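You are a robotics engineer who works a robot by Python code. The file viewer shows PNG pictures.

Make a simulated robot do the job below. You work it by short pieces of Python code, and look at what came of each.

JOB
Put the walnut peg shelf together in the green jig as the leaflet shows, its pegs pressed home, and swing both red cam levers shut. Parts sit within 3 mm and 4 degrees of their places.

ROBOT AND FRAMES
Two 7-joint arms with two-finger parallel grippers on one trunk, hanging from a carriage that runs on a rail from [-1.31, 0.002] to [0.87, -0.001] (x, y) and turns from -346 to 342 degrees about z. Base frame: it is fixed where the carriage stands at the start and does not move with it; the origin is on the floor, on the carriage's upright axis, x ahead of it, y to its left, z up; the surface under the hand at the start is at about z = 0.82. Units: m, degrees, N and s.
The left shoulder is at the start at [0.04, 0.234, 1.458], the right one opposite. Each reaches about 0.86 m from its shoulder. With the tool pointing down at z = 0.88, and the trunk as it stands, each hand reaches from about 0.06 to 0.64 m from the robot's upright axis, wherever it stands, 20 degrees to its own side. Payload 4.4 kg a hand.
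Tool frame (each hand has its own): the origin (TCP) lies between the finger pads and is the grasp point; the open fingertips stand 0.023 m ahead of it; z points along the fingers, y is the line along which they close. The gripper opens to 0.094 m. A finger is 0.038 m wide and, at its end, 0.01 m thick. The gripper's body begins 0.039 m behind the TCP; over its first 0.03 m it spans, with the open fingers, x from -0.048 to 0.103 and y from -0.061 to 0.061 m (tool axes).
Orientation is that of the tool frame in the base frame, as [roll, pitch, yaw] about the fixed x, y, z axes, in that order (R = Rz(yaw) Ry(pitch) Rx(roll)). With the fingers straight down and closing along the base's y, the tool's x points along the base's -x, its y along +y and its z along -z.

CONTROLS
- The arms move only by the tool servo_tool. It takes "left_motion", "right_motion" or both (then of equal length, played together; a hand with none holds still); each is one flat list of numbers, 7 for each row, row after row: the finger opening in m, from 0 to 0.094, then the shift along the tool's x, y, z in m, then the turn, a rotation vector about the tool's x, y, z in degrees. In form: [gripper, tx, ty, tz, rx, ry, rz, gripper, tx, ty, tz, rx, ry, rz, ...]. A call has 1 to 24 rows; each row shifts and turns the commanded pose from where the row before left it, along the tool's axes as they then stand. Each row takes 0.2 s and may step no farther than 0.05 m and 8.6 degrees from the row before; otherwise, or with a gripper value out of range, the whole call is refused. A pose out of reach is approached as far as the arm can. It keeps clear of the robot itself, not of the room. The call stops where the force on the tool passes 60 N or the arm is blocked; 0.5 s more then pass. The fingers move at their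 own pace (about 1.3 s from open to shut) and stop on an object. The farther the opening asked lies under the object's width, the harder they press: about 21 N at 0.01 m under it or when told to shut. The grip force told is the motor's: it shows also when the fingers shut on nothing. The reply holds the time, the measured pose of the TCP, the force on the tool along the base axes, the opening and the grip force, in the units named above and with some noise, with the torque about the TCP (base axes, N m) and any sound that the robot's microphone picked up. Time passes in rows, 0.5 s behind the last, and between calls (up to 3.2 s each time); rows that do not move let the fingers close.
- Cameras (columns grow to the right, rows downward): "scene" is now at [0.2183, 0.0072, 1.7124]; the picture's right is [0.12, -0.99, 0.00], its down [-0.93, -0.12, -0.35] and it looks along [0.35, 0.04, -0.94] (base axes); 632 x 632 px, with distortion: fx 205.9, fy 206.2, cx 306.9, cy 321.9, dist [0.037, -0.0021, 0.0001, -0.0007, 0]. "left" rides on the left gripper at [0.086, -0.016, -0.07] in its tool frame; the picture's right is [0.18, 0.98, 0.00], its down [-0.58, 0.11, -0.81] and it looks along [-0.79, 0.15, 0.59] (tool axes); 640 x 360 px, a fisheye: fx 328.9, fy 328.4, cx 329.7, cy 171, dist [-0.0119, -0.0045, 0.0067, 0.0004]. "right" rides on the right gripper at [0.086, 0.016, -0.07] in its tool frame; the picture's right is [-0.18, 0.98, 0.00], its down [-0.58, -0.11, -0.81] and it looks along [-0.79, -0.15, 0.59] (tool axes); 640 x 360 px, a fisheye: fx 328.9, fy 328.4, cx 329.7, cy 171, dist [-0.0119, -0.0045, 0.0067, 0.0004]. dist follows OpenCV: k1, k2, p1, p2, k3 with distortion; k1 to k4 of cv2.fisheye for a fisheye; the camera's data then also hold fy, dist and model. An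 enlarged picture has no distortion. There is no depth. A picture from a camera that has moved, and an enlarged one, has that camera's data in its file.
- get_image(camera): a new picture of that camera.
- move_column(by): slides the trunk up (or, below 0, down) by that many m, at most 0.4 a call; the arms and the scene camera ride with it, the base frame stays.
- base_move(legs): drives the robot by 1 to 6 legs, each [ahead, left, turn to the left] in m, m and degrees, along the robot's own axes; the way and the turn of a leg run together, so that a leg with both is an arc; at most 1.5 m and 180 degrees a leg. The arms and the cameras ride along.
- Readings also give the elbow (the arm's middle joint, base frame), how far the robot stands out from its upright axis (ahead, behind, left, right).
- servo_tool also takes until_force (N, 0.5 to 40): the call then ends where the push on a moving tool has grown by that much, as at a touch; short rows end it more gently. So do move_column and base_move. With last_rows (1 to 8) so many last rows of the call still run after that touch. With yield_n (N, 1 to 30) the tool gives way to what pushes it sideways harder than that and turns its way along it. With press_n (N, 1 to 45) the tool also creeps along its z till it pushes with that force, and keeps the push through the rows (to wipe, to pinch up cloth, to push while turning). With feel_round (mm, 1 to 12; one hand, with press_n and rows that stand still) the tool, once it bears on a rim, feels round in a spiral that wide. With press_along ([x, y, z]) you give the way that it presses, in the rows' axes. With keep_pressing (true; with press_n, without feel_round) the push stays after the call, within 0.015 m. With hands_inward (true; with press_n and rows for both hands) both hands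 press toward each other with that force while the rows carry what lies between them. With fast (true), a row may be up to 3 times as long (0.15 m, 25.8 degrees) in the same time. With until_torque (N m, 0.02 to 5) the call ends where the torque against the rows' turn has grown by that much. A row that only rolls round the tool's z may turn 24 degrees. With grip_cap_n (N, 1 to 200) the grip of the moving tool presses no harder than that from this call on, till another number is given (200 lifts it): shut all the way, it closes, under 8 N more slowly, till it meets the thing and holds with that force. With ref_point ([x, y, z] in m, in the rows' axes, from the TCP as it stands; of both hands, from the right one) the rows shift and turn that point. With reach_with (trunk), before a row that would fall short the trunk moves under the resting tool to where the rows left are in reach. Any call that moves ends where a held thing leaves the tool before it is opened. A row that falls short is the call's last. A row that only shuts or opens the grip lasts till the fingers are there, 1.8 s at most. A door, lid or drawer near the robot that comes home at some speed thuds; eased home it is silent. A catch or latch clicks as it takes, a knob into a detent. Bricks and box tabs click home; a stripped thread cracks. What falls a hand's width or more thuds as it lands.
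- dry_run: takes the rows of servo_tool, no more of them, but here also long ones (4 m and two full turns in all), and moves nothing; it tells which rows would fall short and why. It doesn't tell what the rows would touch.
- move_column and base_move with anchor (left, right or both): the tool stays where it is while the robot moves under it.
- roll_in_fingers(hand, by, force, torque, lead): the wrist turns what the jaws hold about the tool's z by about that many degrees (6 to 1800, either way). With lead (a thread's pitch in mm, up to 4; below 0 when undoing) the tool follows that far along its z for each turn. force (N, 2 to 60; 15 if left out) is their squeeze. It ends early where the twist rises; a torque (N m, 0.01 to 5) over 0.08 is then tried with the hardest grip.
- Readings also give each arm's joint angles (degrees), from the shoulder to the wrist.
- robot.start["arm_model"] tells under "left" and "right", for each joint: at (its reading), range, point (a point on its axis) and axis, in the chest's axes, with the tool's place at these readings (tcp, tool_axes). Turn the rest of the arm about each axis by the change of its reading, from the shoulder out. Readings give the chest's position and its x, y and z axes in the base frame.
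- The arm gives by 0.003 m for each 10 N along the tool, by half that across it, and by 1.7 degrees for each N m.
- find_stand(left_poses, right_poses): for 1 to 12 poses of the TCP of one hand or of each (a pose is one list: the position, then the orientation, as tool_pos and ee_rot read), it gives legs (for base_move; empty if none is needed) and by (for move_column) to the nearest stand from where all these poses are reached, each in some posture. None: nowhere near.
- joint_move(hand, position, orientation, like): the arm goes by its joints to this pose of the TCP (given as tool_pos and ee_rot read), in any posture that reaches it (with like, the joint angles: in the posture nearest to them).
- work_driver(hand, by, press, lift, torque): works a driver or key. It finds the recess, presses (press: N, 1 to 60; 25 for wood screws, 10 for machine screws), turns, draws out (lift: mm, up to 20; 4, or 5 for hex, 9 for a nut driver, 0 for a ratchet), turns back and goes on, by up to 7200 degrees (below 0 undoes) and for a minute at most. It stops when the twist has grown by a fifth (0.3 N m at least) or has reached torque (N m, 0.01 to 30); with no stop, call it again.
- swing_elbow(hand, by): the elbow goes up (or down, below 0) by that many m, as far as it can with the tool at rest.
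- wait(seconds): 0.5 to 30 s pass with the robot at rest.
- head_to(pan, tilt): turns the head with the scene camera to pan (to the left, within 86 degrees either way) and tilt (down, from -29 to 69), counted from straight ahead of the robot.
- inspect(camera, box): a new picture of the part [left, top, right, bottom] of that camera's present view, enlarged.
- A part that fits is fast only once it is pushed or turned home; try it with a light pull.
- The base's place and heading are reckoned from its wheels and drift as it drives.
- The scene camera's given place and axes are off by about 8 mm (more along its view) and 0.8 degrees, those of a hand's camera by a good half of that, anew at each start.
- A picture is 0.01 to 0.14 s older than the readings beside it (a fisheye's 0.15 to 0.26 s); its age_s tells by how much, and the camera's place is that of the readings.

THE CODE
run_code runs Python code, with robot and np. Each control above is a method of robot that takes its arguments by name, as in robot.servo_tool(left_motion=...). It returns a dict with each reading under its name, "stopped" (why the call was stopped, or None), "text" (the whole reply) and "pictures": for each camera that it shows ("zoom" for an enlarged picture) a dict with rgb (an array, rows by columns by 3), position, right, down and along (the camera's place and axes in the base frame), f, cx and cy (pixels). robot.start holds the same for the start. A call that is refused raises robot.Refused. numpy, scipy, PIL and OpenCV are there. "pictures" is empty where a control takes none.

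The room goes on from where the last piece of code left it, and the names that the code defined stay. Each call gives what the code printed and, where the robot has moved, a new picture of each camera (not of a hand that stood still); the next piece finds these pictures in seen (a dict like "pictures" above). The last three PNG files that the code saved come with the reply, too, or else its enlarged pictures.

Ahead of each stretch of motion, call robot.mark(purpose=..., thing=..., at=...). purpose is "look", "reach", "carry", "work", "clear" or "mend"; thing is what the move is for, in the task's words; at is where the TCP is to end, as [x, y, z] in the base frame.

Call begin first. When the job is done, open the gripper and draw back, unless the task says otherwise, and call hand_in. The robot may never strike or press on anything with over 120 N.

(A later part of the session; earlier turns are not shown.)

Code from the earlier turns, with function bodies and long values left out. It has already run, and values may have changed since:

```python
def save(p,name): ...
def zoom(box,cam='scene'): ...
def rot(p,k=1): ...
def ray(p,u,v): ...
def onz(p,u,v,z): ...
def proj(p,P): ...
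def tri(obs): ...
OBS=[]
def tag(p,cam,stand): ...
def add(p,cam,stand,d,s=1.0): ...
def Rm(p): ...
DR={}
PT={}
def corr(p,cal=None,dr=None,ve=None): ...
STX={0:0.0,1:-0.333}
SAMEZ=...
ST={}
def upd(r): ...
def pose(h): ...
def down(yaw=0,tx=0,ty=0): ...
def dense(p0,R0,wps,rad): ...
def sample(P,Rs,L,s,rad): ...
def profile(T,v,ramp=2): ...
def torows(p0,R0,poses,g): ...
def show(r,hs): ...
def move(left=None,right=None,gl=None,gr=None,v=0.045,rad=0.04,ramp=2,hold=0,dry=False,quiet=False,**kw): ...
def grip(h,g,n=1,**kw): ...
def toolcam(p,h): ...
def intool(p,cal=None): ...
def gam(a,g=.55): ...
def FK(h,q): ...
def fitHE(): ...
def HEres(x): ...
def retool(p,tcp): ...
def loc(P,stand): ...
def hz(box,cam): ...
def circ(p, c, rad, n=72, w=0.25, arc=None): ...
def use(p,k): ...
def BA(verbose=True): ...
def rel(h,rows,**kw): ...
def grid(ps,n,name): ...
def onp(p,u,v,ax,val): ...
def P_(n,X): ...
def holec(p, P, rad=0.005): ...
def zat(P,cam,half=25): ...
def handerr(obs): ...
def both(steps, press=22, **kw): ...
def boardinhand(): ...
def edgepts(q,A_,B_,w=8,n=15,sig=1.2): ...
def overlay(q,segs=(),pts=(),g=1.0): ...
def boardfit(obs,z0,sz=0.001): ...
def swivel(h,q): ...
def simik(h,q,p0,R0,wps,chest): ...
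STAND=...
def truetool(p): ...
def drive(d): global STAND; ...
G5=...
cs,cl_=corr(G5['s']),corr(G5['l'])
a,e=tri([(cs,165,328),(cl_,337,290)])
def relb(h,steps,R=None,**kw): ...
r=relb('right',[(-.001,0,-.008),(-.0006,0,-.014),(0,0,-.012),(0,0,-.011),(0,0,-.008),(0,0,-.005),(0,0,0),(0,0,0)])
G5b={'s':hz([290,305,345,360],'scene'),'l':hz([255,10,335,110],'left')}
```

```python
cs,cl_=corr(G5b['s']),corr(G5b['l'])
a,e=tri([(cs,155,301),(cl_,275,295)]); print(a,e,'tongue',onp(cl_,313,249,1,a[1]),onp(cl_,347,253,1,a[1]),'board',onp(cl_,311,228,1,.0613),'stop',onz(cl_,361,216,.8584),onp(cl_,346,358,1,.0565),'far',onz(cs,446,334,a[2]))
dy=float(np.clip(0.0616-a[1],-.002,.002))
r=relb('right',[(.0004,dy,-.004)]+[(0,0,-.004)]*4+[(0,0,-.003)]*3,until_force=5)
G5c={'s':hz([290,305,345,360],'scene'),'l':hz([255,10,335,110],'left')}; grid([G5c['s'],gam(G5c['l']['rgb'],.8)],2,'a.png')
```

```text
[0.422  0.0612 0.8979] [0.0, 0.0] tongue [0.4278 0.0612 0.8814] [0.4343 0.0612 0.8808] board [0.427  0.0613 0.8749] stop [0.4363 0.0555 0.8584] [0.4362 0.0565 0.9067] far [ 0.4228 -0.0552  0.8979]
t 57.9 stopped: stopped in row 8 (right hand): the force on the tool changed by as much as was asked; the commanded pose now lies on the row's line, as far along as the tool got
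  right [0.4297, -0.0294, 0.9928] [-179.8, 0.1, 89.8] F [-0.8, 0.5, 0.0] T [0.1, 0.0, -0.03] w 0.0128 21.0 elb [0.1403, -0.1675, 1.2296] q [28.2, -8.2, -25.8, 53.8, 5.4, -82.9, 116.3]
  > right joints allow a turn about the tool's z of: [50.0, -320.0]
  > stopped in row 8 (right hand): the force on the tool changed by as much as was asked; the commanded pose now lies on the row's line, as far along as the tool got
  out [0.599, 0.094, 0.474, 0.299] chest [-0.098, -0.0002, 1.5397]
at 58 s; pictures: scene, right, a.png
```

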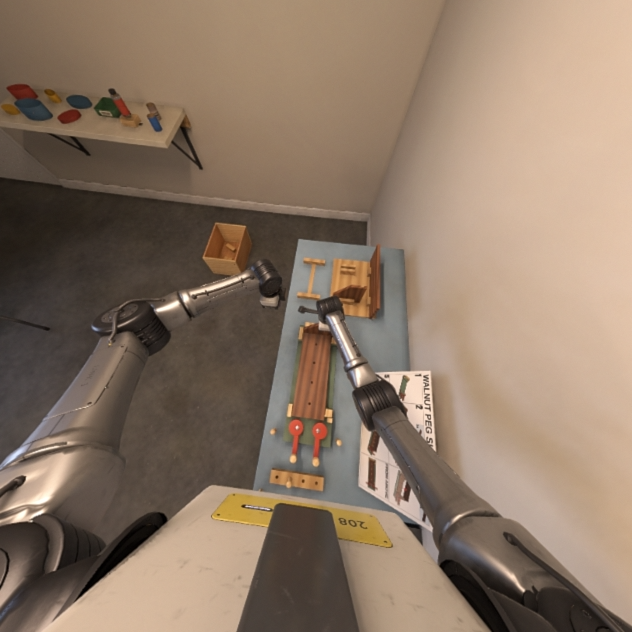

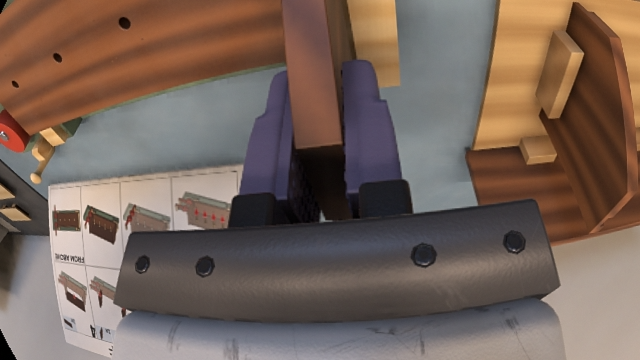

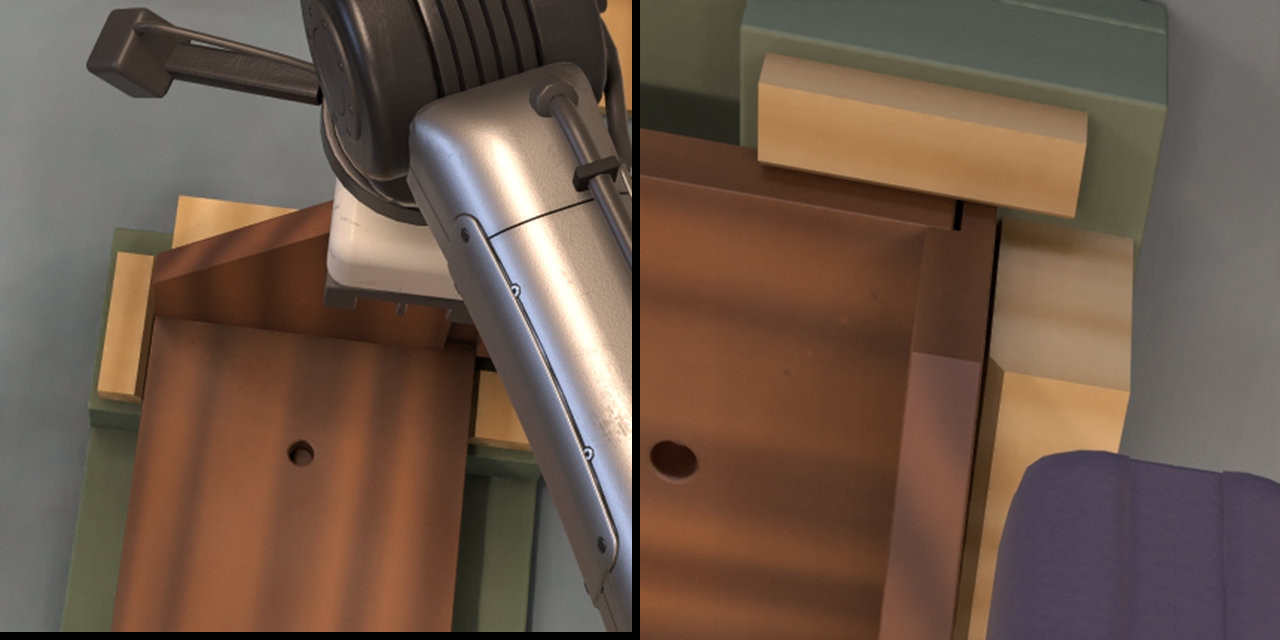

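```python
robot.mark(purpose='clear',thing='far walnut side',at=[0.43,-0.03,1.05])
grip('right',0.04)
robot.mark(purpose='reach',thing='near walnut side',at=[0.640,-0.15,0.962])
r=move(right=[([0.4297,-0.0294,1.055],down(-90.3)),([0.4297,-0.1495,1.05],down(-90.4))],rad=0.025)
if not r['stopped']:
    r=drive(0.21)
    r=move(right=[([0.640,-0.1495,1.008],down(-90.4))],hold=2,v=.035)
    F6=hz([290,30,370,170],'right'); F6s=hz([280,340,360,420],'scene'); grid([gam(F6['rgb'],.7),F6s],2,'a.png')
```

```text
t 58.8 stopped: None
  right [0.4296, -0.0295, 0.9927] [-179.8, 0.1, 89.8] F [0.0, -0.4, -0.3] T [0.04, 0.01, -0.01] w 0.0397 0.0 elb [0.1403, -0.1675, 1.2296] q [28.2, -8.2, -25.8, 53.8, 5.4, -82.9, 116.3]
  > left_mean force: [0.04, 0.08, 0.16]
  > right_mean force: [-0.12, -0.23, -0.07]
  > right joints allow a turn about the tool's z of: [50.0, -320.0]
  out [0.599, 0.094, 0.474, 0.299] chest [-0.098, -0.0002, 1.5398]
t 60.8 stopped: None
  right [0.4292, -0.1493, 1.0498] [-179.7, 0.0, 89.8] F [0.5, -0.5, -0.1] T [0.01, 0.01, 0.0] w 0.0397 0.1 elb [0.1185, -0.2467, 1.2056] q [23.2, 3.8, -19.9, 75.6, 11.1, -96.7, 108.8]
  > right joints allow a turn about the tool's z of: [80.0, -320.0]
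  out [0.599, 0.094, 0.474, 0.315] chest [-0.0981, -0.0002, 1.5395]
t 62.6 stopped: None
  right [0.6384, -0.1497, 1.0494] [-179.8, 0.1, 89.7] F [0.4, -0.2, -0.1] T [0.01, -0.01, 0.0] w 0.0397 0.1 elb [0.3223, -0.2514, 1.2086] q [23.4, 3.7, -19.9, 75.5, 11.0, -96.7, 108.8]
  out [0.599, 0.094, 0.474, 0.315] chest [0.1116, 0.0009, 1.5393]
t 63.7 stopped: None
  right [0.6397, -0.1488, 1.009] [-179.8, 0.1, 89.7] F [-0.2, 0.1, -0.5] T [-0.01, 0.02, 0.03] w 0.0397 0.0 elb [0.3295, -0.2399, 1.2087] q [23.6, 2.7, -20.0, 67.4, 10.2, -89.2, 107.7]
  > left_mean force: [-0.08, 0.16, 0.02]
  > right_mean force: [0.41, 0.01, 0.0]
  > right joints allow a turn about the tool's z of: [80.0, -310.0]
  out [0.599, 0.094, 0.474, 0.309] chest [0.1115, -0.0006, 1.5395]
at 64 s; pictures: scene, right, left, a.png
```

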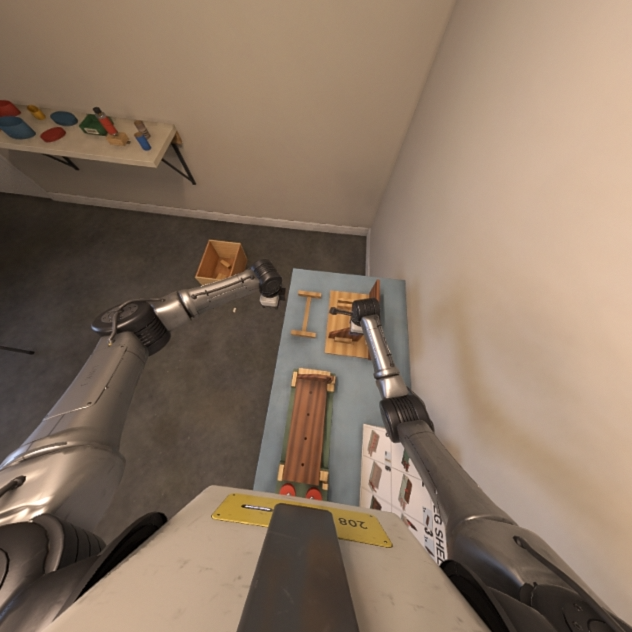

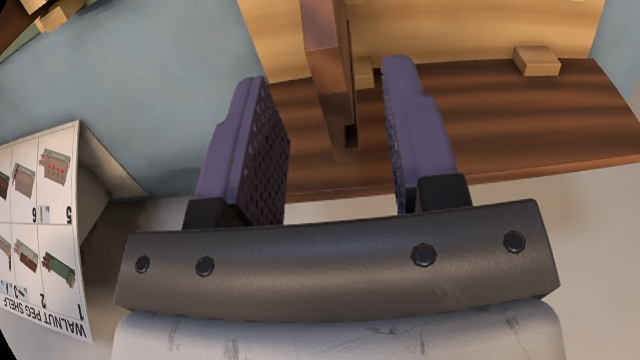

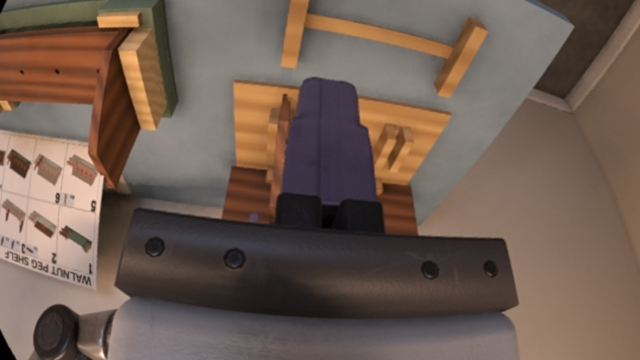

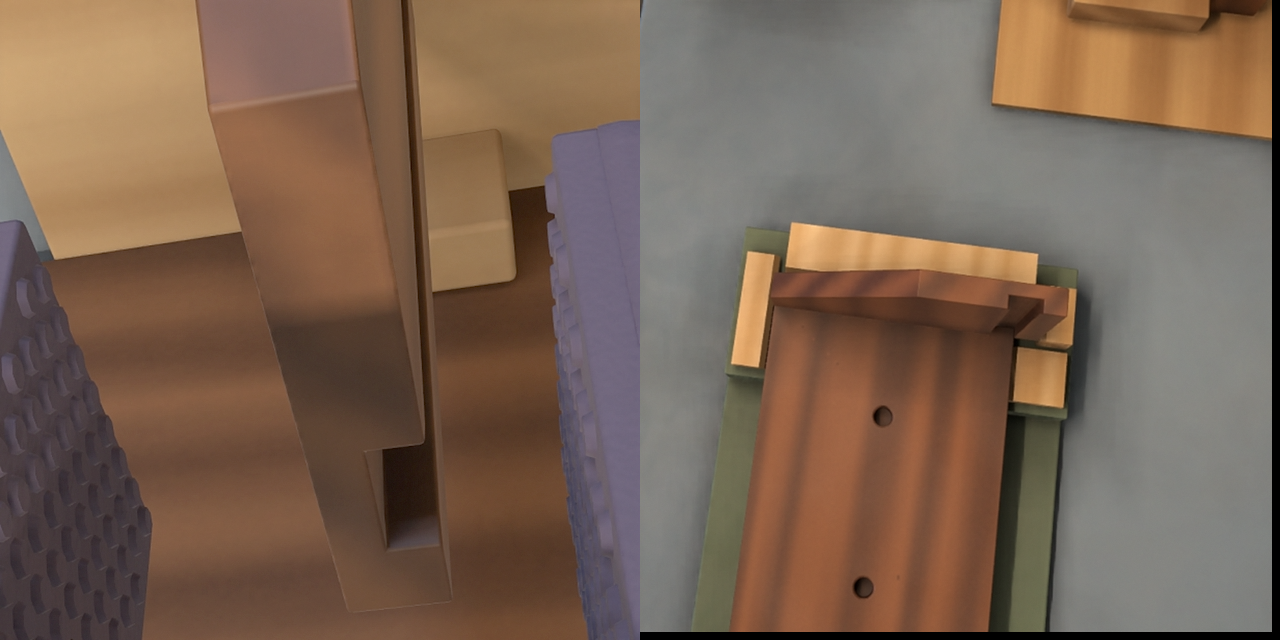

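```python
it=intool(F6); zt=0.035
K=[onz(it,*uv,zt) for uv in((212,111),(358,87),(347,612),(452,600))]; print(K)
ym=np.interp(0,[K[2][0],K[0][0]],[(K[2][1]+K[3][1])/2,(K[0][1]+K[1][1])/2]); print(ym)
r=rel('right',[(0,ym,.010),(0,0,.018),(0,0,.012),(0,0,.007)])
r=grip('right',0.0)
if 0.011<r['right_width']<0.015:
    robot.mark(purpose='carry',thing='near walnut side',at=[0.066,-0.030,0.993])
    x0=r['right_tool_pos'][0]
    w=[([x0,-0.149,1.05],down(-90.3)),([x0,-0.030,1.16],down(-90.1))]
    simik('right',ST['right_joint angles'],*pose('right'),w,np.array(ST['chest position'])); move(right=w,dry=True)
```

```text
[array([ 0.0176, -0.0062,  0.035 ]), array([0.0175, 0.0061, 0.035 ]), array([-0.0521, -0.0065,  0.035 ]), array([-0.052 ,  0.0065,  0.035 ])]
-5.0656673586700954e-05
t 65.0 stopped: None
  right [0.6396, -0.1499, 0.9622] [-179.8, 0.1, 89.7] F [0.0, -0.4, -0.5] T [0.01, 0.0, 0.01] w 0.0397 0.1 elb [0.335, -0.2329, 1.2129] q [24.8, 1.4, -19.9, 56.8, 9.5, -80.3, 106.5]
  > right joints allow a turn about the tool's z of: [80.0, -310.0]
  out [0.599, 0.094, 0.474, 0.301] chest [0.1115, -0.0006, 1.5395]
t 65.9 stopped: None
  right [0.6396, -0.1498, 0.9622] [-179.8, 0.1, 89.7] F [-0.1, -0.1, -0.1] T [0.0, 0.0, 0.03] w 0.013 21.4 elb [0.335, -0.2329, 1.2129] q [24.8, 1.4, -19.9, 56.8, 9.5, -80.2, 106.5]
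  > left_mean force: [0.2, 0.01, 0.08]
  > right_mean force: [0.01, 0.06, -0.04]
  > right joints allow a turn about the tool's z of: [80.0, -310.0]
  out [0.599, 0.094, 0.474, 0.301] chest [0.1115, -0.0006, 1.5395]
right q [  30.   -8.  -24.   81.    6. -111.  117.] elbow end [ 0.3582 -0.1703  1.2323] y range -0.241 -0.17 zmin 1.207 (-5.8, 0.572)
8 rows; every row is in reach
at 66 s; pictures: scene, right
```

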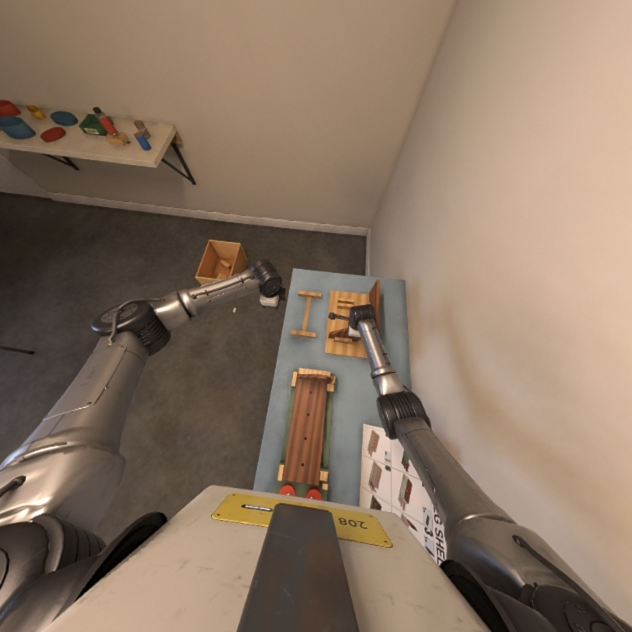

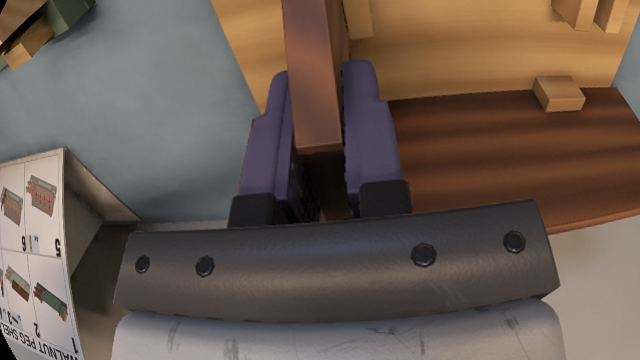

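```python
r=move(right=w,v=0.04,rad=0.03)
if not r['stopped'] and r['right_width']>0.011 and r['right_tool_pos'][2]>1.155:
    r=drive(-0.574)
    if not r['stopped']:
        r=move(right=[([0.0662,-0.0302,1.03],down(-90.1))],hold=2,v=.035)
        G7={'s':hz([290,300,350,360],'scene'),'l':hz([245,10,335,120],'left'),'f':hz([295,235,375,315],'scene')}; grid([G7['s'],gam(G7['l']['rgb'],.8),G7['f']],3,'a.png')
        for k,ns in(('s',['cl','cr','jnl']),('l',['snl','mnl','cl']),('f',['jfl','m4','sfl'])): print(k,{n:proj(corr(G7[k]),PT[n])[0].round(0).tolist() for n in ns})
```

```text
t 68.2 stopped: None
  right [0.6389, -0.0296, 1.1624] [-179.9, 0.1, 89.7] F [0.1, 0.3, -1.3] T [-0.02, 0.01, -0.01] w 0.013 20.6 elb [0.3572, -0.168, 1.2312] q [29.5, -7.9, -24.1, 81.7, 5.6, -111.8, 117.3]
  > right joints allow a turn about the tool's z of: [30.0, -330.0]
  out [0.599, 0.094, 0.474, 0.299] chest [0.1114, -0.0006, 1.5394]
t 71.5 stopped: None
  right [0.0618, -0.0309, 1.1597] [-180.0, 0.2, 89.3] F [0.0, 0.7, -1.1] T [-0.04, 0.03, 0.02] w 0.013 21.1 elb [-0.2199, -0.1709, 1.23] q [29.5, -7.9, -24.1, 81.6, 5.6, -111.7, 117.3]
  out [0.599, 0.094, 0.474, 0.299] chest [-0.4665, 0.0001, 1.5397]
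t 73.2 stopped: None
  right [0.0656, -0.0317, 1.03] [-180.0, -0.1, 89.9] F [0.0, -0.1, -0.8] T [-0.03, 0.04, -0.02] w 0.013 20.8 elb [-0.2285, -0.167, 1.2261] q [27.7, -8.6, -23.8, 60.9, 3.9, -89.6, 114.8]
  > left_mean force: [0.11, -0.12, -0.18]
  > right_mean force: [0.04, -0.4, -2.09]
  > right joints allow a turn about the tool's z of: [40.0, -320.0]
  out [0.599, 0.094, 0.474, 0.3] chest [-0.4669, 0.0001, 1.5398]
s {'cl': [193.0, 398.0], 'cr': [381.0, 419.0], 'jnl': [63.0, 518.0]}
l {'snl': [625.0, 101.0], 'mnl': [385.0, 209.0], 'cl': [191.0, 321.0]}
f {'jfl': [105.0, 213.0], 'm4': [222.0, 323.0], 'sfl': [92.0, 309.0]}
at 73 s; pictures: scene, right, left, a.png
```

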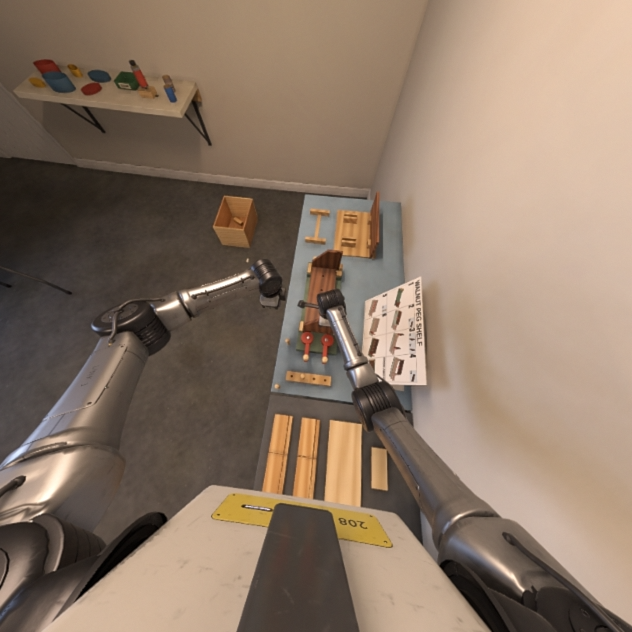

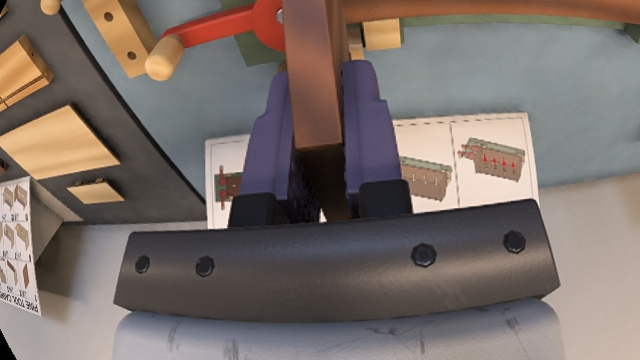

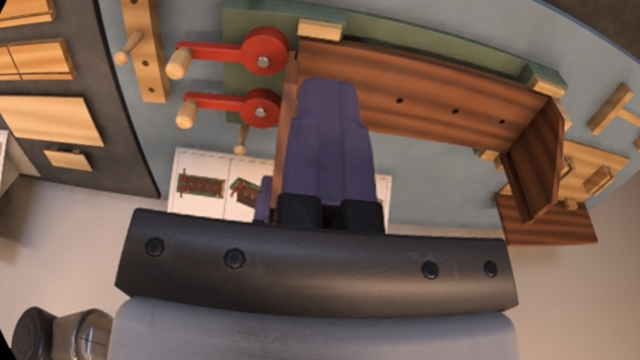

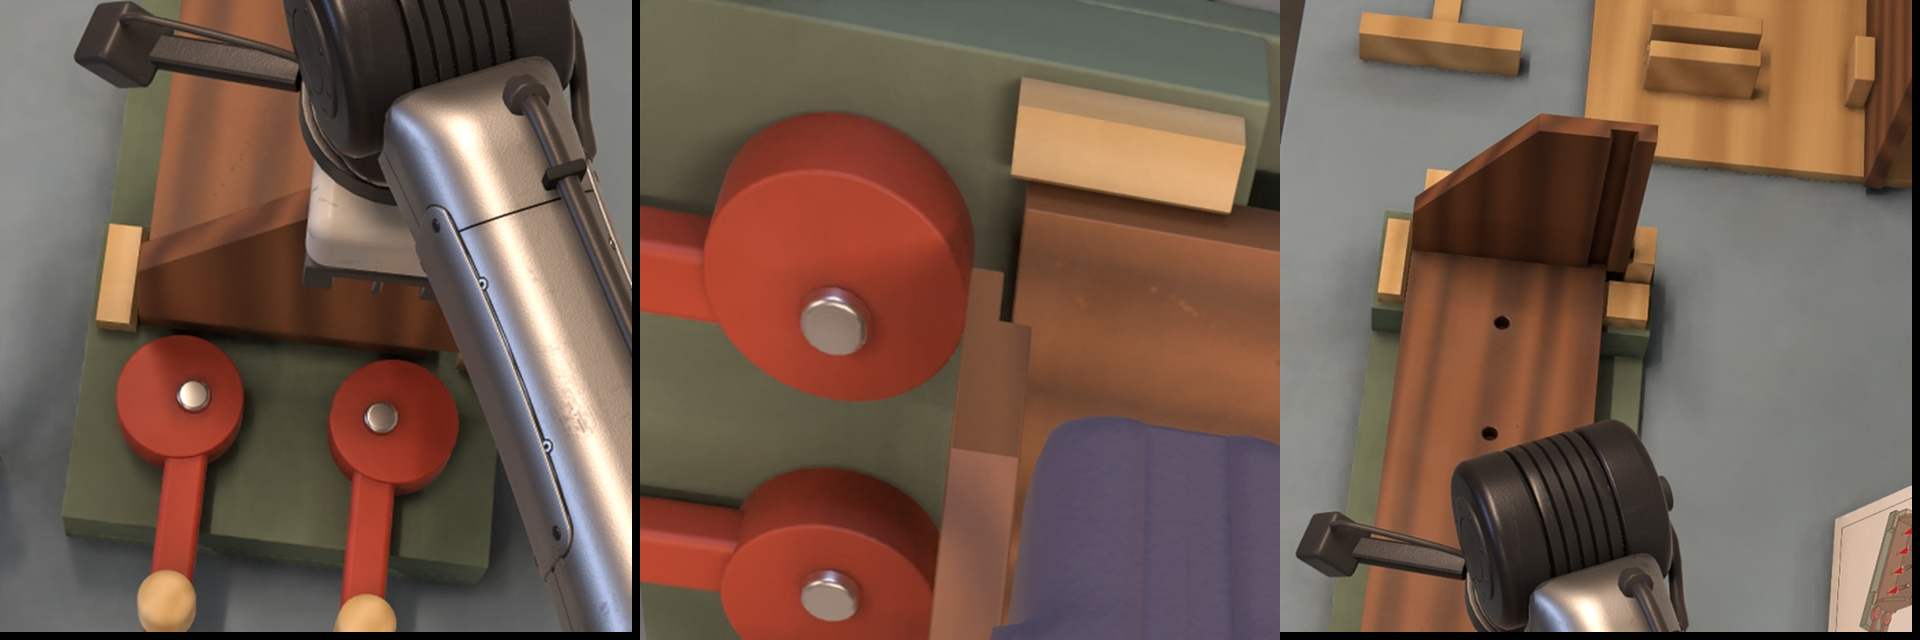

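```python
add(G7['s'],'scene',7,dict(cl=(193.5,395),cr=(381,416.5),jnl=(63,518),knl=(166.5,600)))
add(G7['l'],'left',7,dict(snl=(626,99),mnl=(383,212),cl=(193,327),cr=(189,601)),2)
add(G7['f'],'scene',7,dict(jfl=(105,212),m4=(222,322.5),sfl=(92,308),m3=(210,433.5),Fko=(259,114),Fo=(378,126),Fg1=(330,130),Fg2=(358,133)))
add(F6s,'scene',6,dict(jfl=(106,227),jfr=(438,268),stl=(152,222),str_=(398,253),rnl=(353,103),m4=(243,416),m3=(223.5,587),Fko=(280,269),Fo=(428,288),Fg1=(368,294),Fg2=(404,298),sfl=(85,374)))
SAMEZ.append(['Fko','Fo','Fg1','Fg2'])
BA(['mnl','mnr','cl','cr','knl','Fko','Fo','Fg1','Fg2','m3','m4'])
cs,cl_=corr(G7['s']),corr(G7['l'])
a,e=tri([(cs,139,320),(cl_,331,267)]); print('foot outer',a,e,'tongue in',onp(cl_,364,273,1,a[1]),'board',onp(cl_,383,212,1,.062),'far foot',onz(cs,455,353,a[2]))
print(tri([(cs,139,270),(cl_,312,448)]),'cam front',onz(cl_,328,270,0.881))
```

```text
cost 125.1 rms 0.68 worst [('right', 2, 'fko', 2.1), ('left', 1, 'snl', 1.7), ('left', 1, 'sfl', 1.7), ('scene', 1, 'tnl', 1.6), ('left', 1, 'bnr', 1.6)]
scene [-0.9 -2.5  1.8] [0.64 0.1  0.06]
left [ 3.  -1.5 -4.1] [-0.4   0.02  0.07]
right [-0.6  1.7  4. ] [-0.23  0.14 -0.16]
{0: [0.0, 0.0, 0.0], 1: [-0.2, 0.2, -0.3], 2: [0.1, 0.1, 0.3], 3: [-0.1, 0.1, -0.3], 4: [-0.4, -0.2, 0.6], 5: [0.1, 0.0, 0.1], 6: [-0.0, 0.1, -0.3], 7: [-0.1, 0.0, -0.4]}
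Fg1 [ 0.4287 -0.0539  1.0045] [1.  0.8 1.2]
Fg2 [ 0.4288 -0.0708  1.0045] [1.  0.8 1.2]
Fko [ 0.4351 -0.0113  1.0045] [1.  0.8 1.2]
Fo [ 0.435  -0.0819  1.0045] [1.  0.9 1.2]
cl [0.0292 0.0333 0.8855] [1.1 0.9 1.1]
cr [ 0.0293 -0.0488  0.8855] [1.1 0.9 1.1]
knl [-0.0665  0.0332  0.9113] [1.3 1.  2.3]
m3 [ 0.2891 -0.0036  0.876 ] [0.9 0.8 1.1]
m4 [ 0.3731 -0.0036  0.876 ] [0.9 0.8 1.1]
mnl [0.0672 0.0618 0.8761] [1.1 0.9 1.1]
mnr [ 0.0677 -0.0686  0.876 ] [1.2 1.  1.1]
foot outer [0.0575 0.0604 0.8961] [0.4, 0.4] tongue in [0.0645 0.0604 0.8967] board [0.067  0.062  0.8767] far foot [ 0.0585 -0.0774  0.8961]
(array([0.0591, 0.0602, 0.9525]), [0.6, 0.6]) cam front [0.0569 0.0493 0.881 ]
at 73 s; pictures: none, as the robot has not moved
```

```python
r=relb('right',[(.0012,.0018,-.004)]+[(0,0,-.005)]*6+[(0,0,-.003)]*3,until_force=5)
G7b={'s':hz([290,305,345,360],'scene'),'l':hz([255,10,335,110],'left')}; grid([G7b['s'],gam(G7b['l']['rgb'],.8)],2,'a.png')
```

```text
t 75.8 stopped: stopped in row 10 (right hand): the force on the tool changed by as much as was asked; the commanded pose now lies on the row's line, as far along as the tool got
  right [0.0666, -0.0288, 0.9946] [-180.0, 0.0, 89.9] F [0.0, -0.4, 0.5] T [-0.06, 0.03, 0.02] w 0.013 21.3 elb [-0.2266, -0.1555, 1.232] q [29.2, -9.8, -23.5, 51.3, 3.4, -82.0, 114.6]
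  > right joints allow a turn about the tool's z of: [40.0, -310.0]
  > stopped in row 10 (right hand): the force on the tool changed by as much as was asked; the commanded pose now lies on the row's line, as far along as the tool got
  out [0.599, 0.094, 0.474, 0.301] chest [-0.4669, 0.0001, 1.5397]
at 76 s; pictures: scene, right, a.png
```

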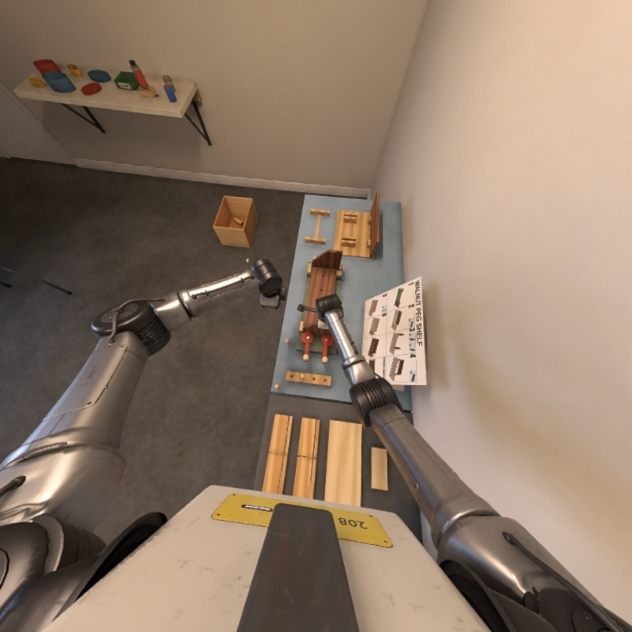

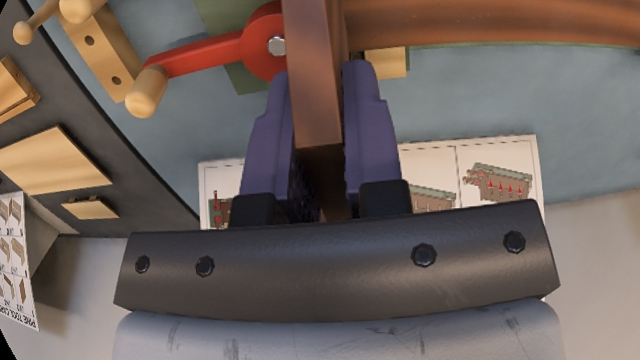

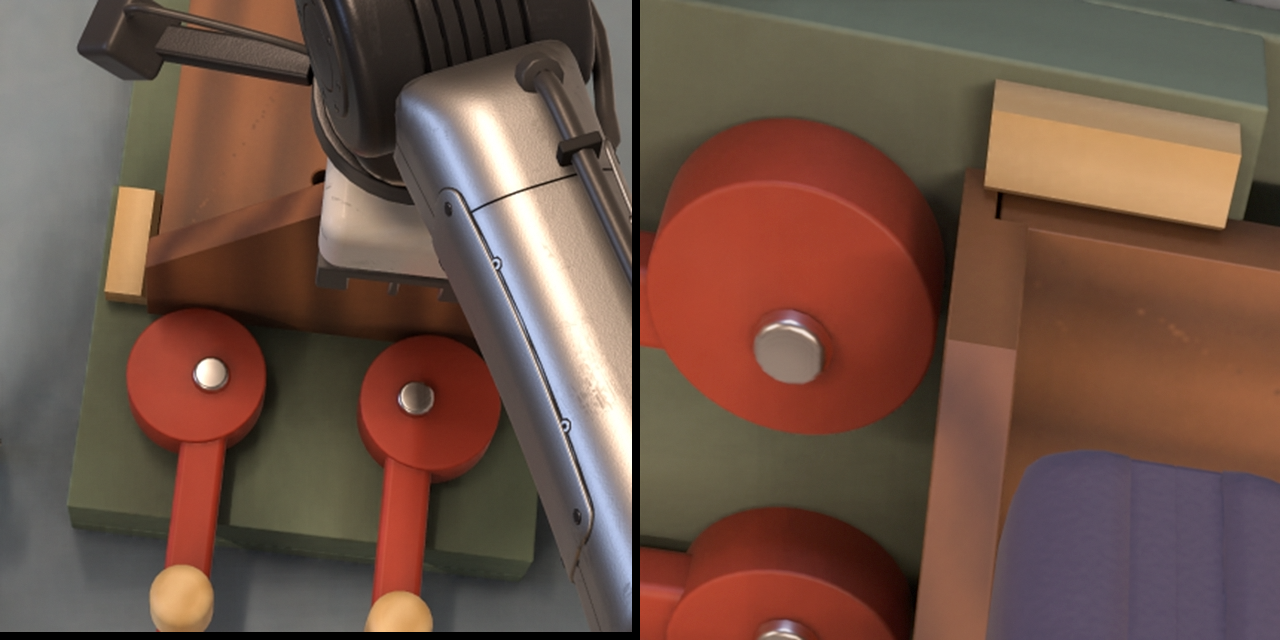

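```python
w=[([0.0666,-0.0288,1.055],down(-90)),([0.0666,-0.259,1.045],down(-0.1))]
q=simik('right',ST['right_joint angles'],*pose('right'),w,np.array(ST['chest position'])); el=FK('right',q)[2][3]
if 'every row' in move(right=w,dry=True) and el[1]>-0.35:
    robot.mark(purpose='clear',thing='near walnut side',at=[0.067,-0.03,1.055])
    grip('right',0.04)
    robot.mark(purpose='reach',thing='walnut shelf board',at=[0.730,-0.259,0.946])
    r=move(right=w,rad=0.02)
```

```text
right q [ 28.  24. -35.  75.  35. -88.  23.] elbow end [-0.2382 -0.3712  1.245 ] y range -0.371 -0.159 zmin 1.218 (-43.3, 0.596)
15 rows; every row is in reach
at 76 s; pictures: scene
```

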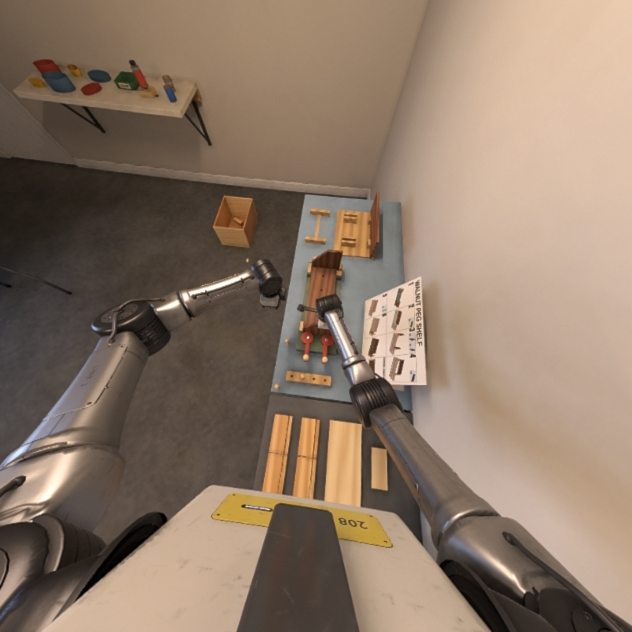

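```python
ch=np.array(ST['chest position'])
w=[([0.0666,-0.0288,1.055],down(-90)),([0.085,-0.17,1.05],down(-0.1))]
q=simik('right',ST['right_joint angles'],*pose('right'),w,ch)
w2=[([0.09,-0.259,1.0],down(-0.1))]; q=simik('right',q,*w[-1],w2,ch)
w3=[([0.09,-0.259,0.946],down(-0.1))]; q=simik('right',q,*w2[-1],w3,ch)
w4=[([0.09,-0.259,1.0],down(-0.1)),([0.06,-0.0624,1.145],down(-0.1))]; q=simik('right',q,*w3[-1],w4,ch)
move(right=w+w2+w3+w4,dry=True)
```

```text
right q [ 33.  15. -39.  70.  30. -89.  29.] elbow end [-0.2081 -0.3114  1.2441] y range -0.311 -0.159 zmin 1.224 (-36.9, 0.611)
right q [ 32.  19. -37.  59.  34. -79.  18.] elbow end [-0.2142 -0.3415  1.2491] y range -0.342 -0.311 zmin 1.244 (-42.3, 0.641)
right q [ 34.  15. -37.  43.  33. -69.  14.] elbow end [-0.1998 -0.311   1.2503] y range -0.342 -0.311 zmin 1.248 (-41.5, 0.674)
right q [  35.    7.  -41.   83.   28. -105.   41.] elbow end [-0.1919 -0.2622  1.2477] y range -0.34 -0.262 zmin 1.242 (-30.3, 0.566)
26 rows; every row is in reach
at 76 s; pictures: scene
```

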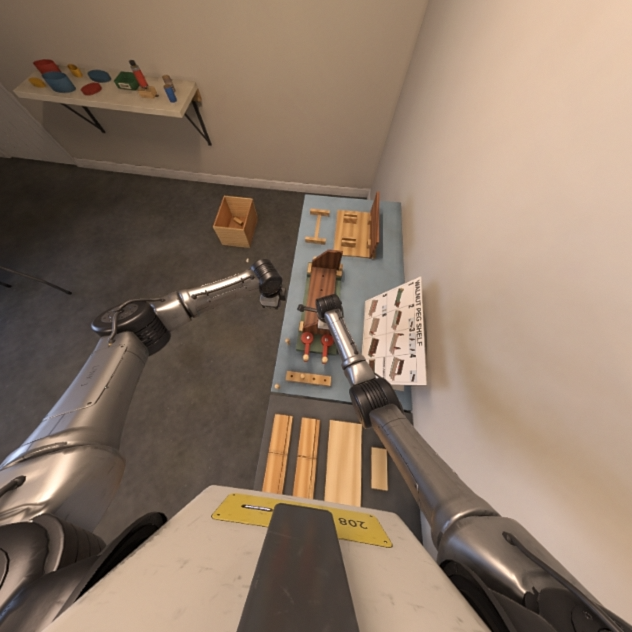

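```python
robot.mark(purpose='clear',thing='near walnut side',at=[0.067,-0.03,1.055])
grip('right',0.04)
robot.mark(purpose='reach',thing='walnut shelf board',at=[0.730,-0.259,0.946])
r=move(right=w,rad=0.02)
G7c={'s':hz([285,290,355,360],'scene')}
if not r['stopped'] and r['stands out'][3]<0.41:
    r=drive(0.64)
    if not r['stopped']:
        r=move(right=[([0.730,-0.259,0.998],down(-0.1))],hold=2,v=.035)
        F8={'h':hz([270,0,400,215],'right'),'j':hz([275,375,355,455],'scene'),'r':hz([340,280,440,380],'scene')}; grid([gam(F8['h']['rgb'],.7),F8['j'],G7c['s'],F8['r']],2,'a.png')
```

```text
t 76.5 stopped: None
  right [0.0661, -0.0291, 0.9933] [-180.0, 0.0, 89.9] F [-0.2, 0.5, 0.1] T [0.01, 0.0, -0.01] w 0.0398 0.1 elb [-0.2266, -0.1555, 1.232] q [29.2, -9.7, -23.4, 51.4, 3.4, -82.0, 114.5]
  > left_mean force: [0.12, 0.21, 0.11]
  > right_mean force: [-0.22, 0.14, -0.03]
  > right joints allow a turn about the tool's z of: [40.0, -310.0]
  out [0.599, 0.094, 0.474, 0.301] chest [-0.4669, 0.0001, 1.5397]
t 80.1 stopped: None
  right [0.0869, -0.1697, 1.051] [179.9, 0.0, -180.0] F [-0.3, -0.6, 0.6] T [0.01, 0.04, 0.01] w 0.0398 0.0 elb [-0.2067, -0.3083, 1.2423] q [32.7, 14.4, -38.0, 69.2, 29.9, -89.3, 28.0]
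  > right joints allow a turn about the tool's z of: [170.0, -220.0]
  out [0.606, 0.094, 0.474, 0.39] chest [-0.467, 0.0001, 1.5398]
t 83.7 stopped: None
  right [0.7195, -0.1706, 1.0499] [180.0, 0.0, 179.9] F [-0.1, -0.1, -0.1] T [-0.05, 0.01, 0.0] w 0.0398 0.0 elb [0.4257, -0.3096, 1.2437] q [32.7, 14.3, -38.0, 69.2, 29.8, -89.4, 28.1]
  out [0.606, 0.094, 0.474, 0.39] chest [0.1657, -0.001, 1.5381]
t 85.2 stopped: None
  right [0.7291, -0.259, 0.9978] [-180.0, 0.0, 179.8] F [0.2, 0.2, -0.8] T [0.01, -0.02, 0.01] w 0.0398 0.1 elb [0.4216, -0.3376, 1.2502] q [33.1, 18.1, -35.4, 56.3, 32.7, -78.7, 17.0]
  > left_mean force: [-0.18, -0.35, 0.2]
  > right_mean force: [0.06, -0.19, -0.12]
  > right joints allow a turn about the tool's z of: [190.0, -200.0]
  out [0.612, 0.094, 0.474, 0.412] chest [0.1662, -0.0009, 1.5381]
at 85 s; pictures: scene, right, left, a.png
```

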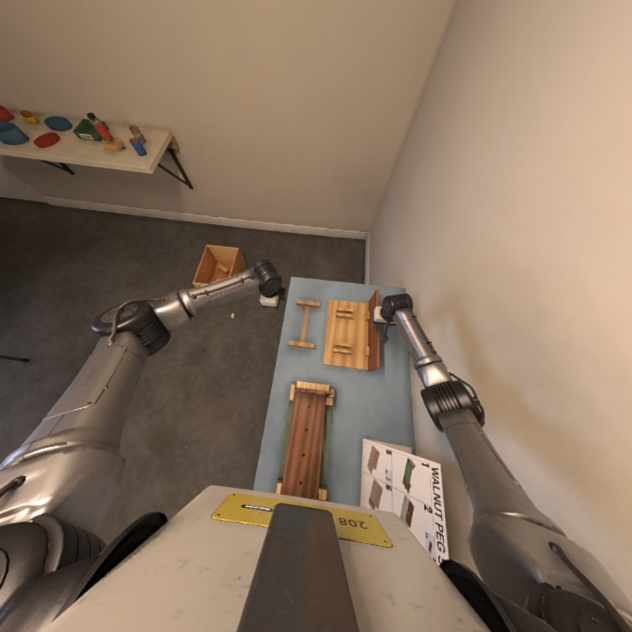

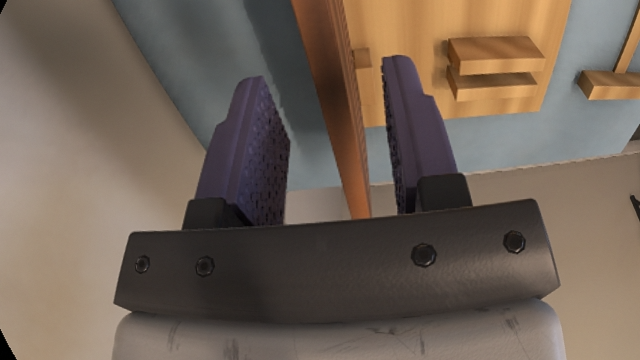

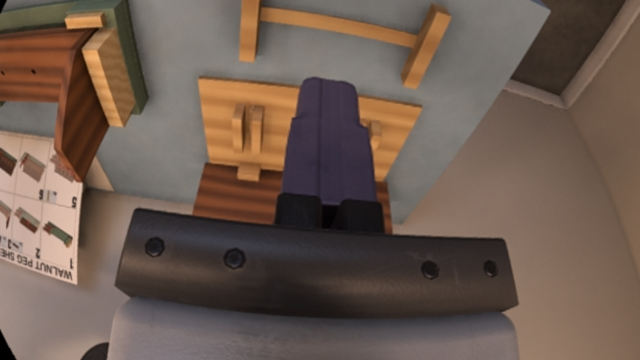

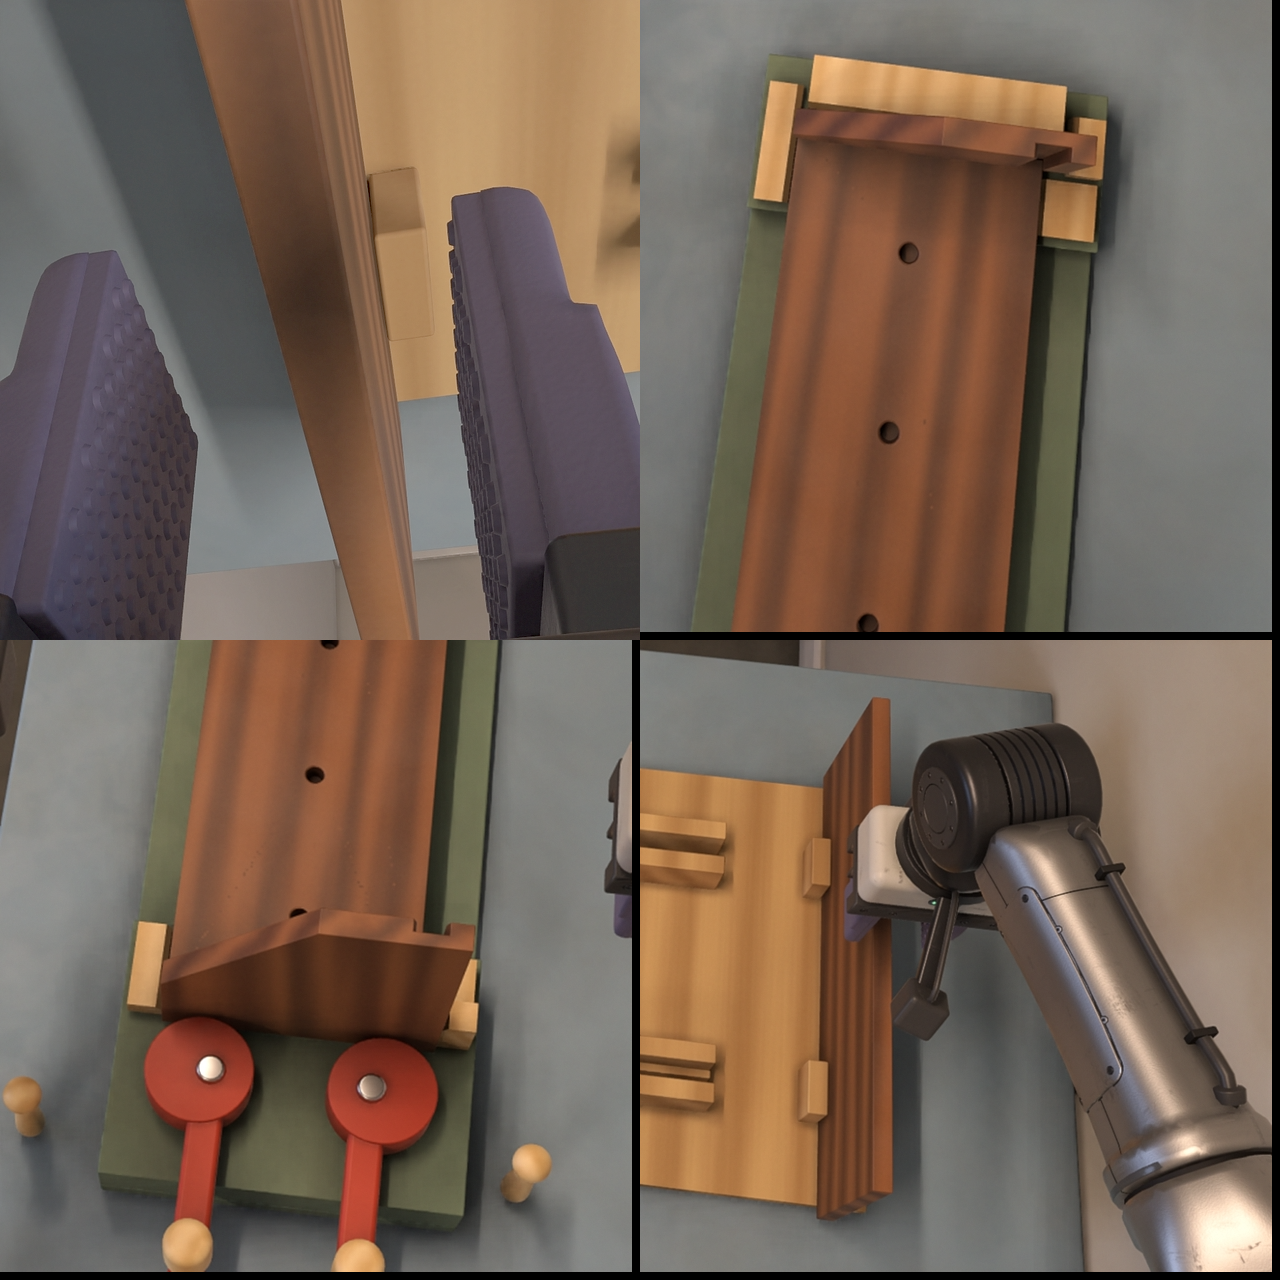

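```python
add(G7c['s'],'scene',7,dict(m2=(314.5,134.5),pl=(22.5,455),pr=(532,523.5),Nko=(319,286),No=(474,302),Ng1=(416,289),Ng2=(451,293)))
add(F8['j'],'scene',8,dict(jfl=(129,54),jfr=(468,96),stl=(175,55),str_=(427,86),m4=(268.5,252.5),m3=(249,432.5),Fko=(304,117),Fo=(457,136),Fg1=(396,143),Fg2=(433,147)))
add(F8['r'],'scene',8,dict(tfl=(233,58),tfr=(250,59),tnl=(233,552),tnr=(253,554)))
SAMEZ[-1]+=['Nko','No','Ng1','Ng2']
BA(['Fg1','Fg2','Ng1','Ng2','No','Fo','tfl','tfr','tnl','tnr','pl','pr','m1','m2','m3','m4'])
it=intool(F8['h']); zt=ST['right_tool_pos'][2]-PT['tnl'][2]
K=[onz(it,*uv,zt) for uv in((187,0),(296,0),(360,630),(402,630))]; print(K)
ym=np.interp(0,[K[2][0],K[0][0]],[K[2][1]+.00625,K[0][1]+.00625]); print(ym)
dxs=(PT['tfl'][0]+PT['tnl'][0])/2-ST['right_tool_pos'][0]
if abs(ym)<0.004:
    r=rel('right',[(-dxs,ym,.011),(0,0,.02),(0,0,.014),(0,0,.007)])
    r=grip('right',0.0)
```

```text
cost 130.3 rms 0.67 worst [('right', 2, 'fko', 2.1), ('scene', 1, 'tnl', 1.8), ('left', 1, 'snl', 1.7), ('left', 1, 'sfl', 1.7), ('left', 1, 'bnr', 1.6)]
scene [-0.8 -2.4  1.9] [0.64 0.1  0.06]
left [ 3.  -1.5 -4.2] [-0.41  0.02  0.08]
right [-0.6  1.7  3.9] [-0.23  0.14 -0.16]
{0: [0.0, 0.0, 0.0], 1: [-0.1, 0.2, -0.3], 2: [0.0, 0.1, 0.3], 3: [-0.0, 0.1, -0.3], 4: [-0.4, -0.1, 0.5], 5: [0.1, -0.0, 0.0], 6: [-0.1, 0.0, -0.3], 7: [-0.3, -0.1, -0.4], 8: [0.0, 0.0, 0.4]}
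Fg1 [ 0.4286 -0.0542  1.0048] [0.9 0.8 1.2]
Fg2 [ 0.4288 -0.0711  1.0047] [0.9 0.8 1.2]
Fo [ 0.4349 -0.0819  1.0048] [0.9 0.8 1.2]
Ng1 [ 0.0697 -0.0549  1.0048] [1.2 1.  1.2]
Ng2 [ 0.0696 -0.0709  1.0048] [1.2 1.  1.2]
No [ 0.0665 -0.0815  1.0048] [1.2 1.  1.2]
m1 [ 0.121  -0.0033  0.876 ] [1.1 0.9 1.1]
m2 [ 0.2049 -0.0033  0.876 ] [1.  0.8 1.1]
m3 [ 0.2892 -0.0036  0.876 ] [0.9 0.8 1.1]
m4 [ 0.3732 -0.0036  0.876 ] [0.8 0.7 1.1]
pl [0.004  0.1262 0.8847] [1.2 0.9 1.1]
pr [-0.0005 -0.1317  0.8847] [1.1 0.9 1.1]
tfl [ 0.9091 -0.2529  0.9581] [1.4 1.  1. ]
tfr [ 0.9092 -0.2653  0.9581] [1.4 1.  1. ]
tnl [ 0.5499 -0.2525  0.9581] [1.  0.9 1. ]
tnr [ 0.5501 -0.2649  0.9581] [1.  0.9 1.1]
[array([ 0.0383, -0.0071,  0.0397]), array([0.0361, 0.0053, 0.0397]), array([-0.1139, -0.0068,  0.0397]), array([-0.1158,  0.0036,  0.0397])]
-0.0007667354258899285
t 86.4 stopped: None
  right [0.7304, -0.2578, 0.947] [-180.0, 0.0, 179.9] F [-0.3, 0.3, 0.0] T [-0.01, 0.01, -0.02] w 0.0398 0.0 elb [0.4396, -0.3011, 1.2533] q [35.7, 13.1, -35.8, 39.8, 32.1, -68.1, 11.8]
  > right joints allow a turn about the tool's z of: [180.0, -190.0]
  out [0.613, 0.094, 0.474, 0.377] chest [0.1662, -0.0009, 1.5381]
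t 87.4 stopped: None
  right [0.7307, -0.2582, 0.9462] [-180.0, 0.0, 179.9] F [-1.2, 0.7, 0.9] T [0.02, -0.03, 0.02] w 0.0131 21.3 elb [0.4409, -0.3034, 1.2568] q [35.5, 13.3, -35.8, 40.3, 32.0, -68.3, 12.0]
  > left_mean force: [-0.22, 0.17, -0.17]
  > right_mean force: [-0.23, -0.02, 0.26]
  > right joints allow a turn about the tool's z of: [180.0, -190.0]
  out [0.612, 0.094, 0.474, 0.379] chest [0.1662, -0.0009, 1.5381]
at 87 s; pictures: scene, right
```

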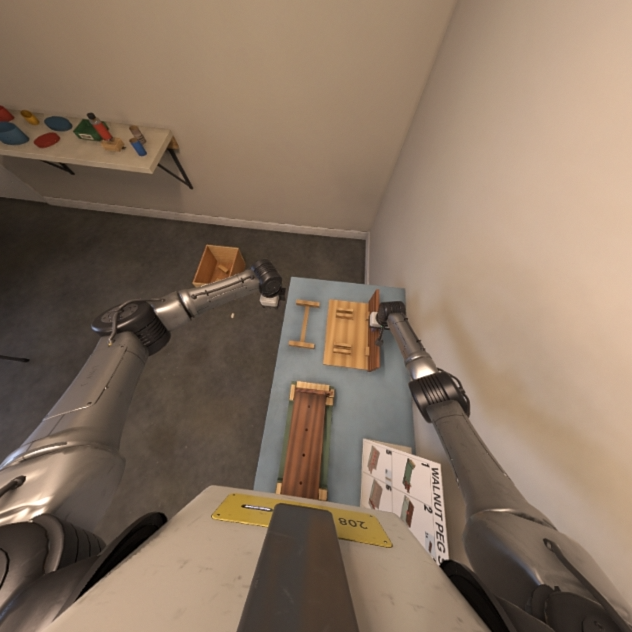

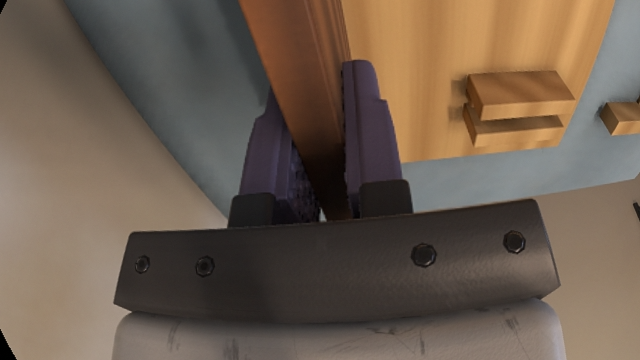

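```python
robot.mark(purpose='carry',thing='walnut shelf board',at=[0.2475,-0.063,0.993])
r=move(right=[([0.7307,-0.258,1.01],down(-0.1)),([0.70,-0.0627,1.143],down(0))],v=0.04,rad=0.025,hold=1)
F8b={'s':hz([310,275,400,365],'scene'),'l':hz([130,100,470,235],'left')}; grid([F8b['s'],gam(F8b['l']['rgb'],.8)],2,'a.png')
SL,SH,STH=0.3595,0.129,0.013
P,R=pose('right')
for k in F8b: print(k,[proj(corr(F8b[k]),P+[sx*SL/2,.0065,z])[0].round(0).tolist() for sx in(-1,1) for z in(.012,-.117)])
```

```text
t 90.1 stopped: None
  right [0.7, -0.0637, 1.1429] [-180.0, 0.0, 179.9] F [-0.6, -0.4, -5.4] T [0.03, -0.01, 0.0] w 0.0131 20.9 elb [0.4425, -0.2566, 1.2474] q [35.7, 6.7, -40.3, 81.3, 27.8, -104.9, 39.7]
  > right joints allow a turn about the tool's z of: [120.0, -230.0]
  out [0.599, 0.094, 0.474, 0.335] chest [0.166, -0.0009, 1.5382]
s [[161.0, 590.0], [132.0, 638.0], [212.0, -81.0], [180.0, 51.0]]
l [[-124.0, 618.0], [-4.0, 372.0], [611.0, 636.0], [566.0, 421.0]]
at 90 s; pictures: scene, right, a.png
```

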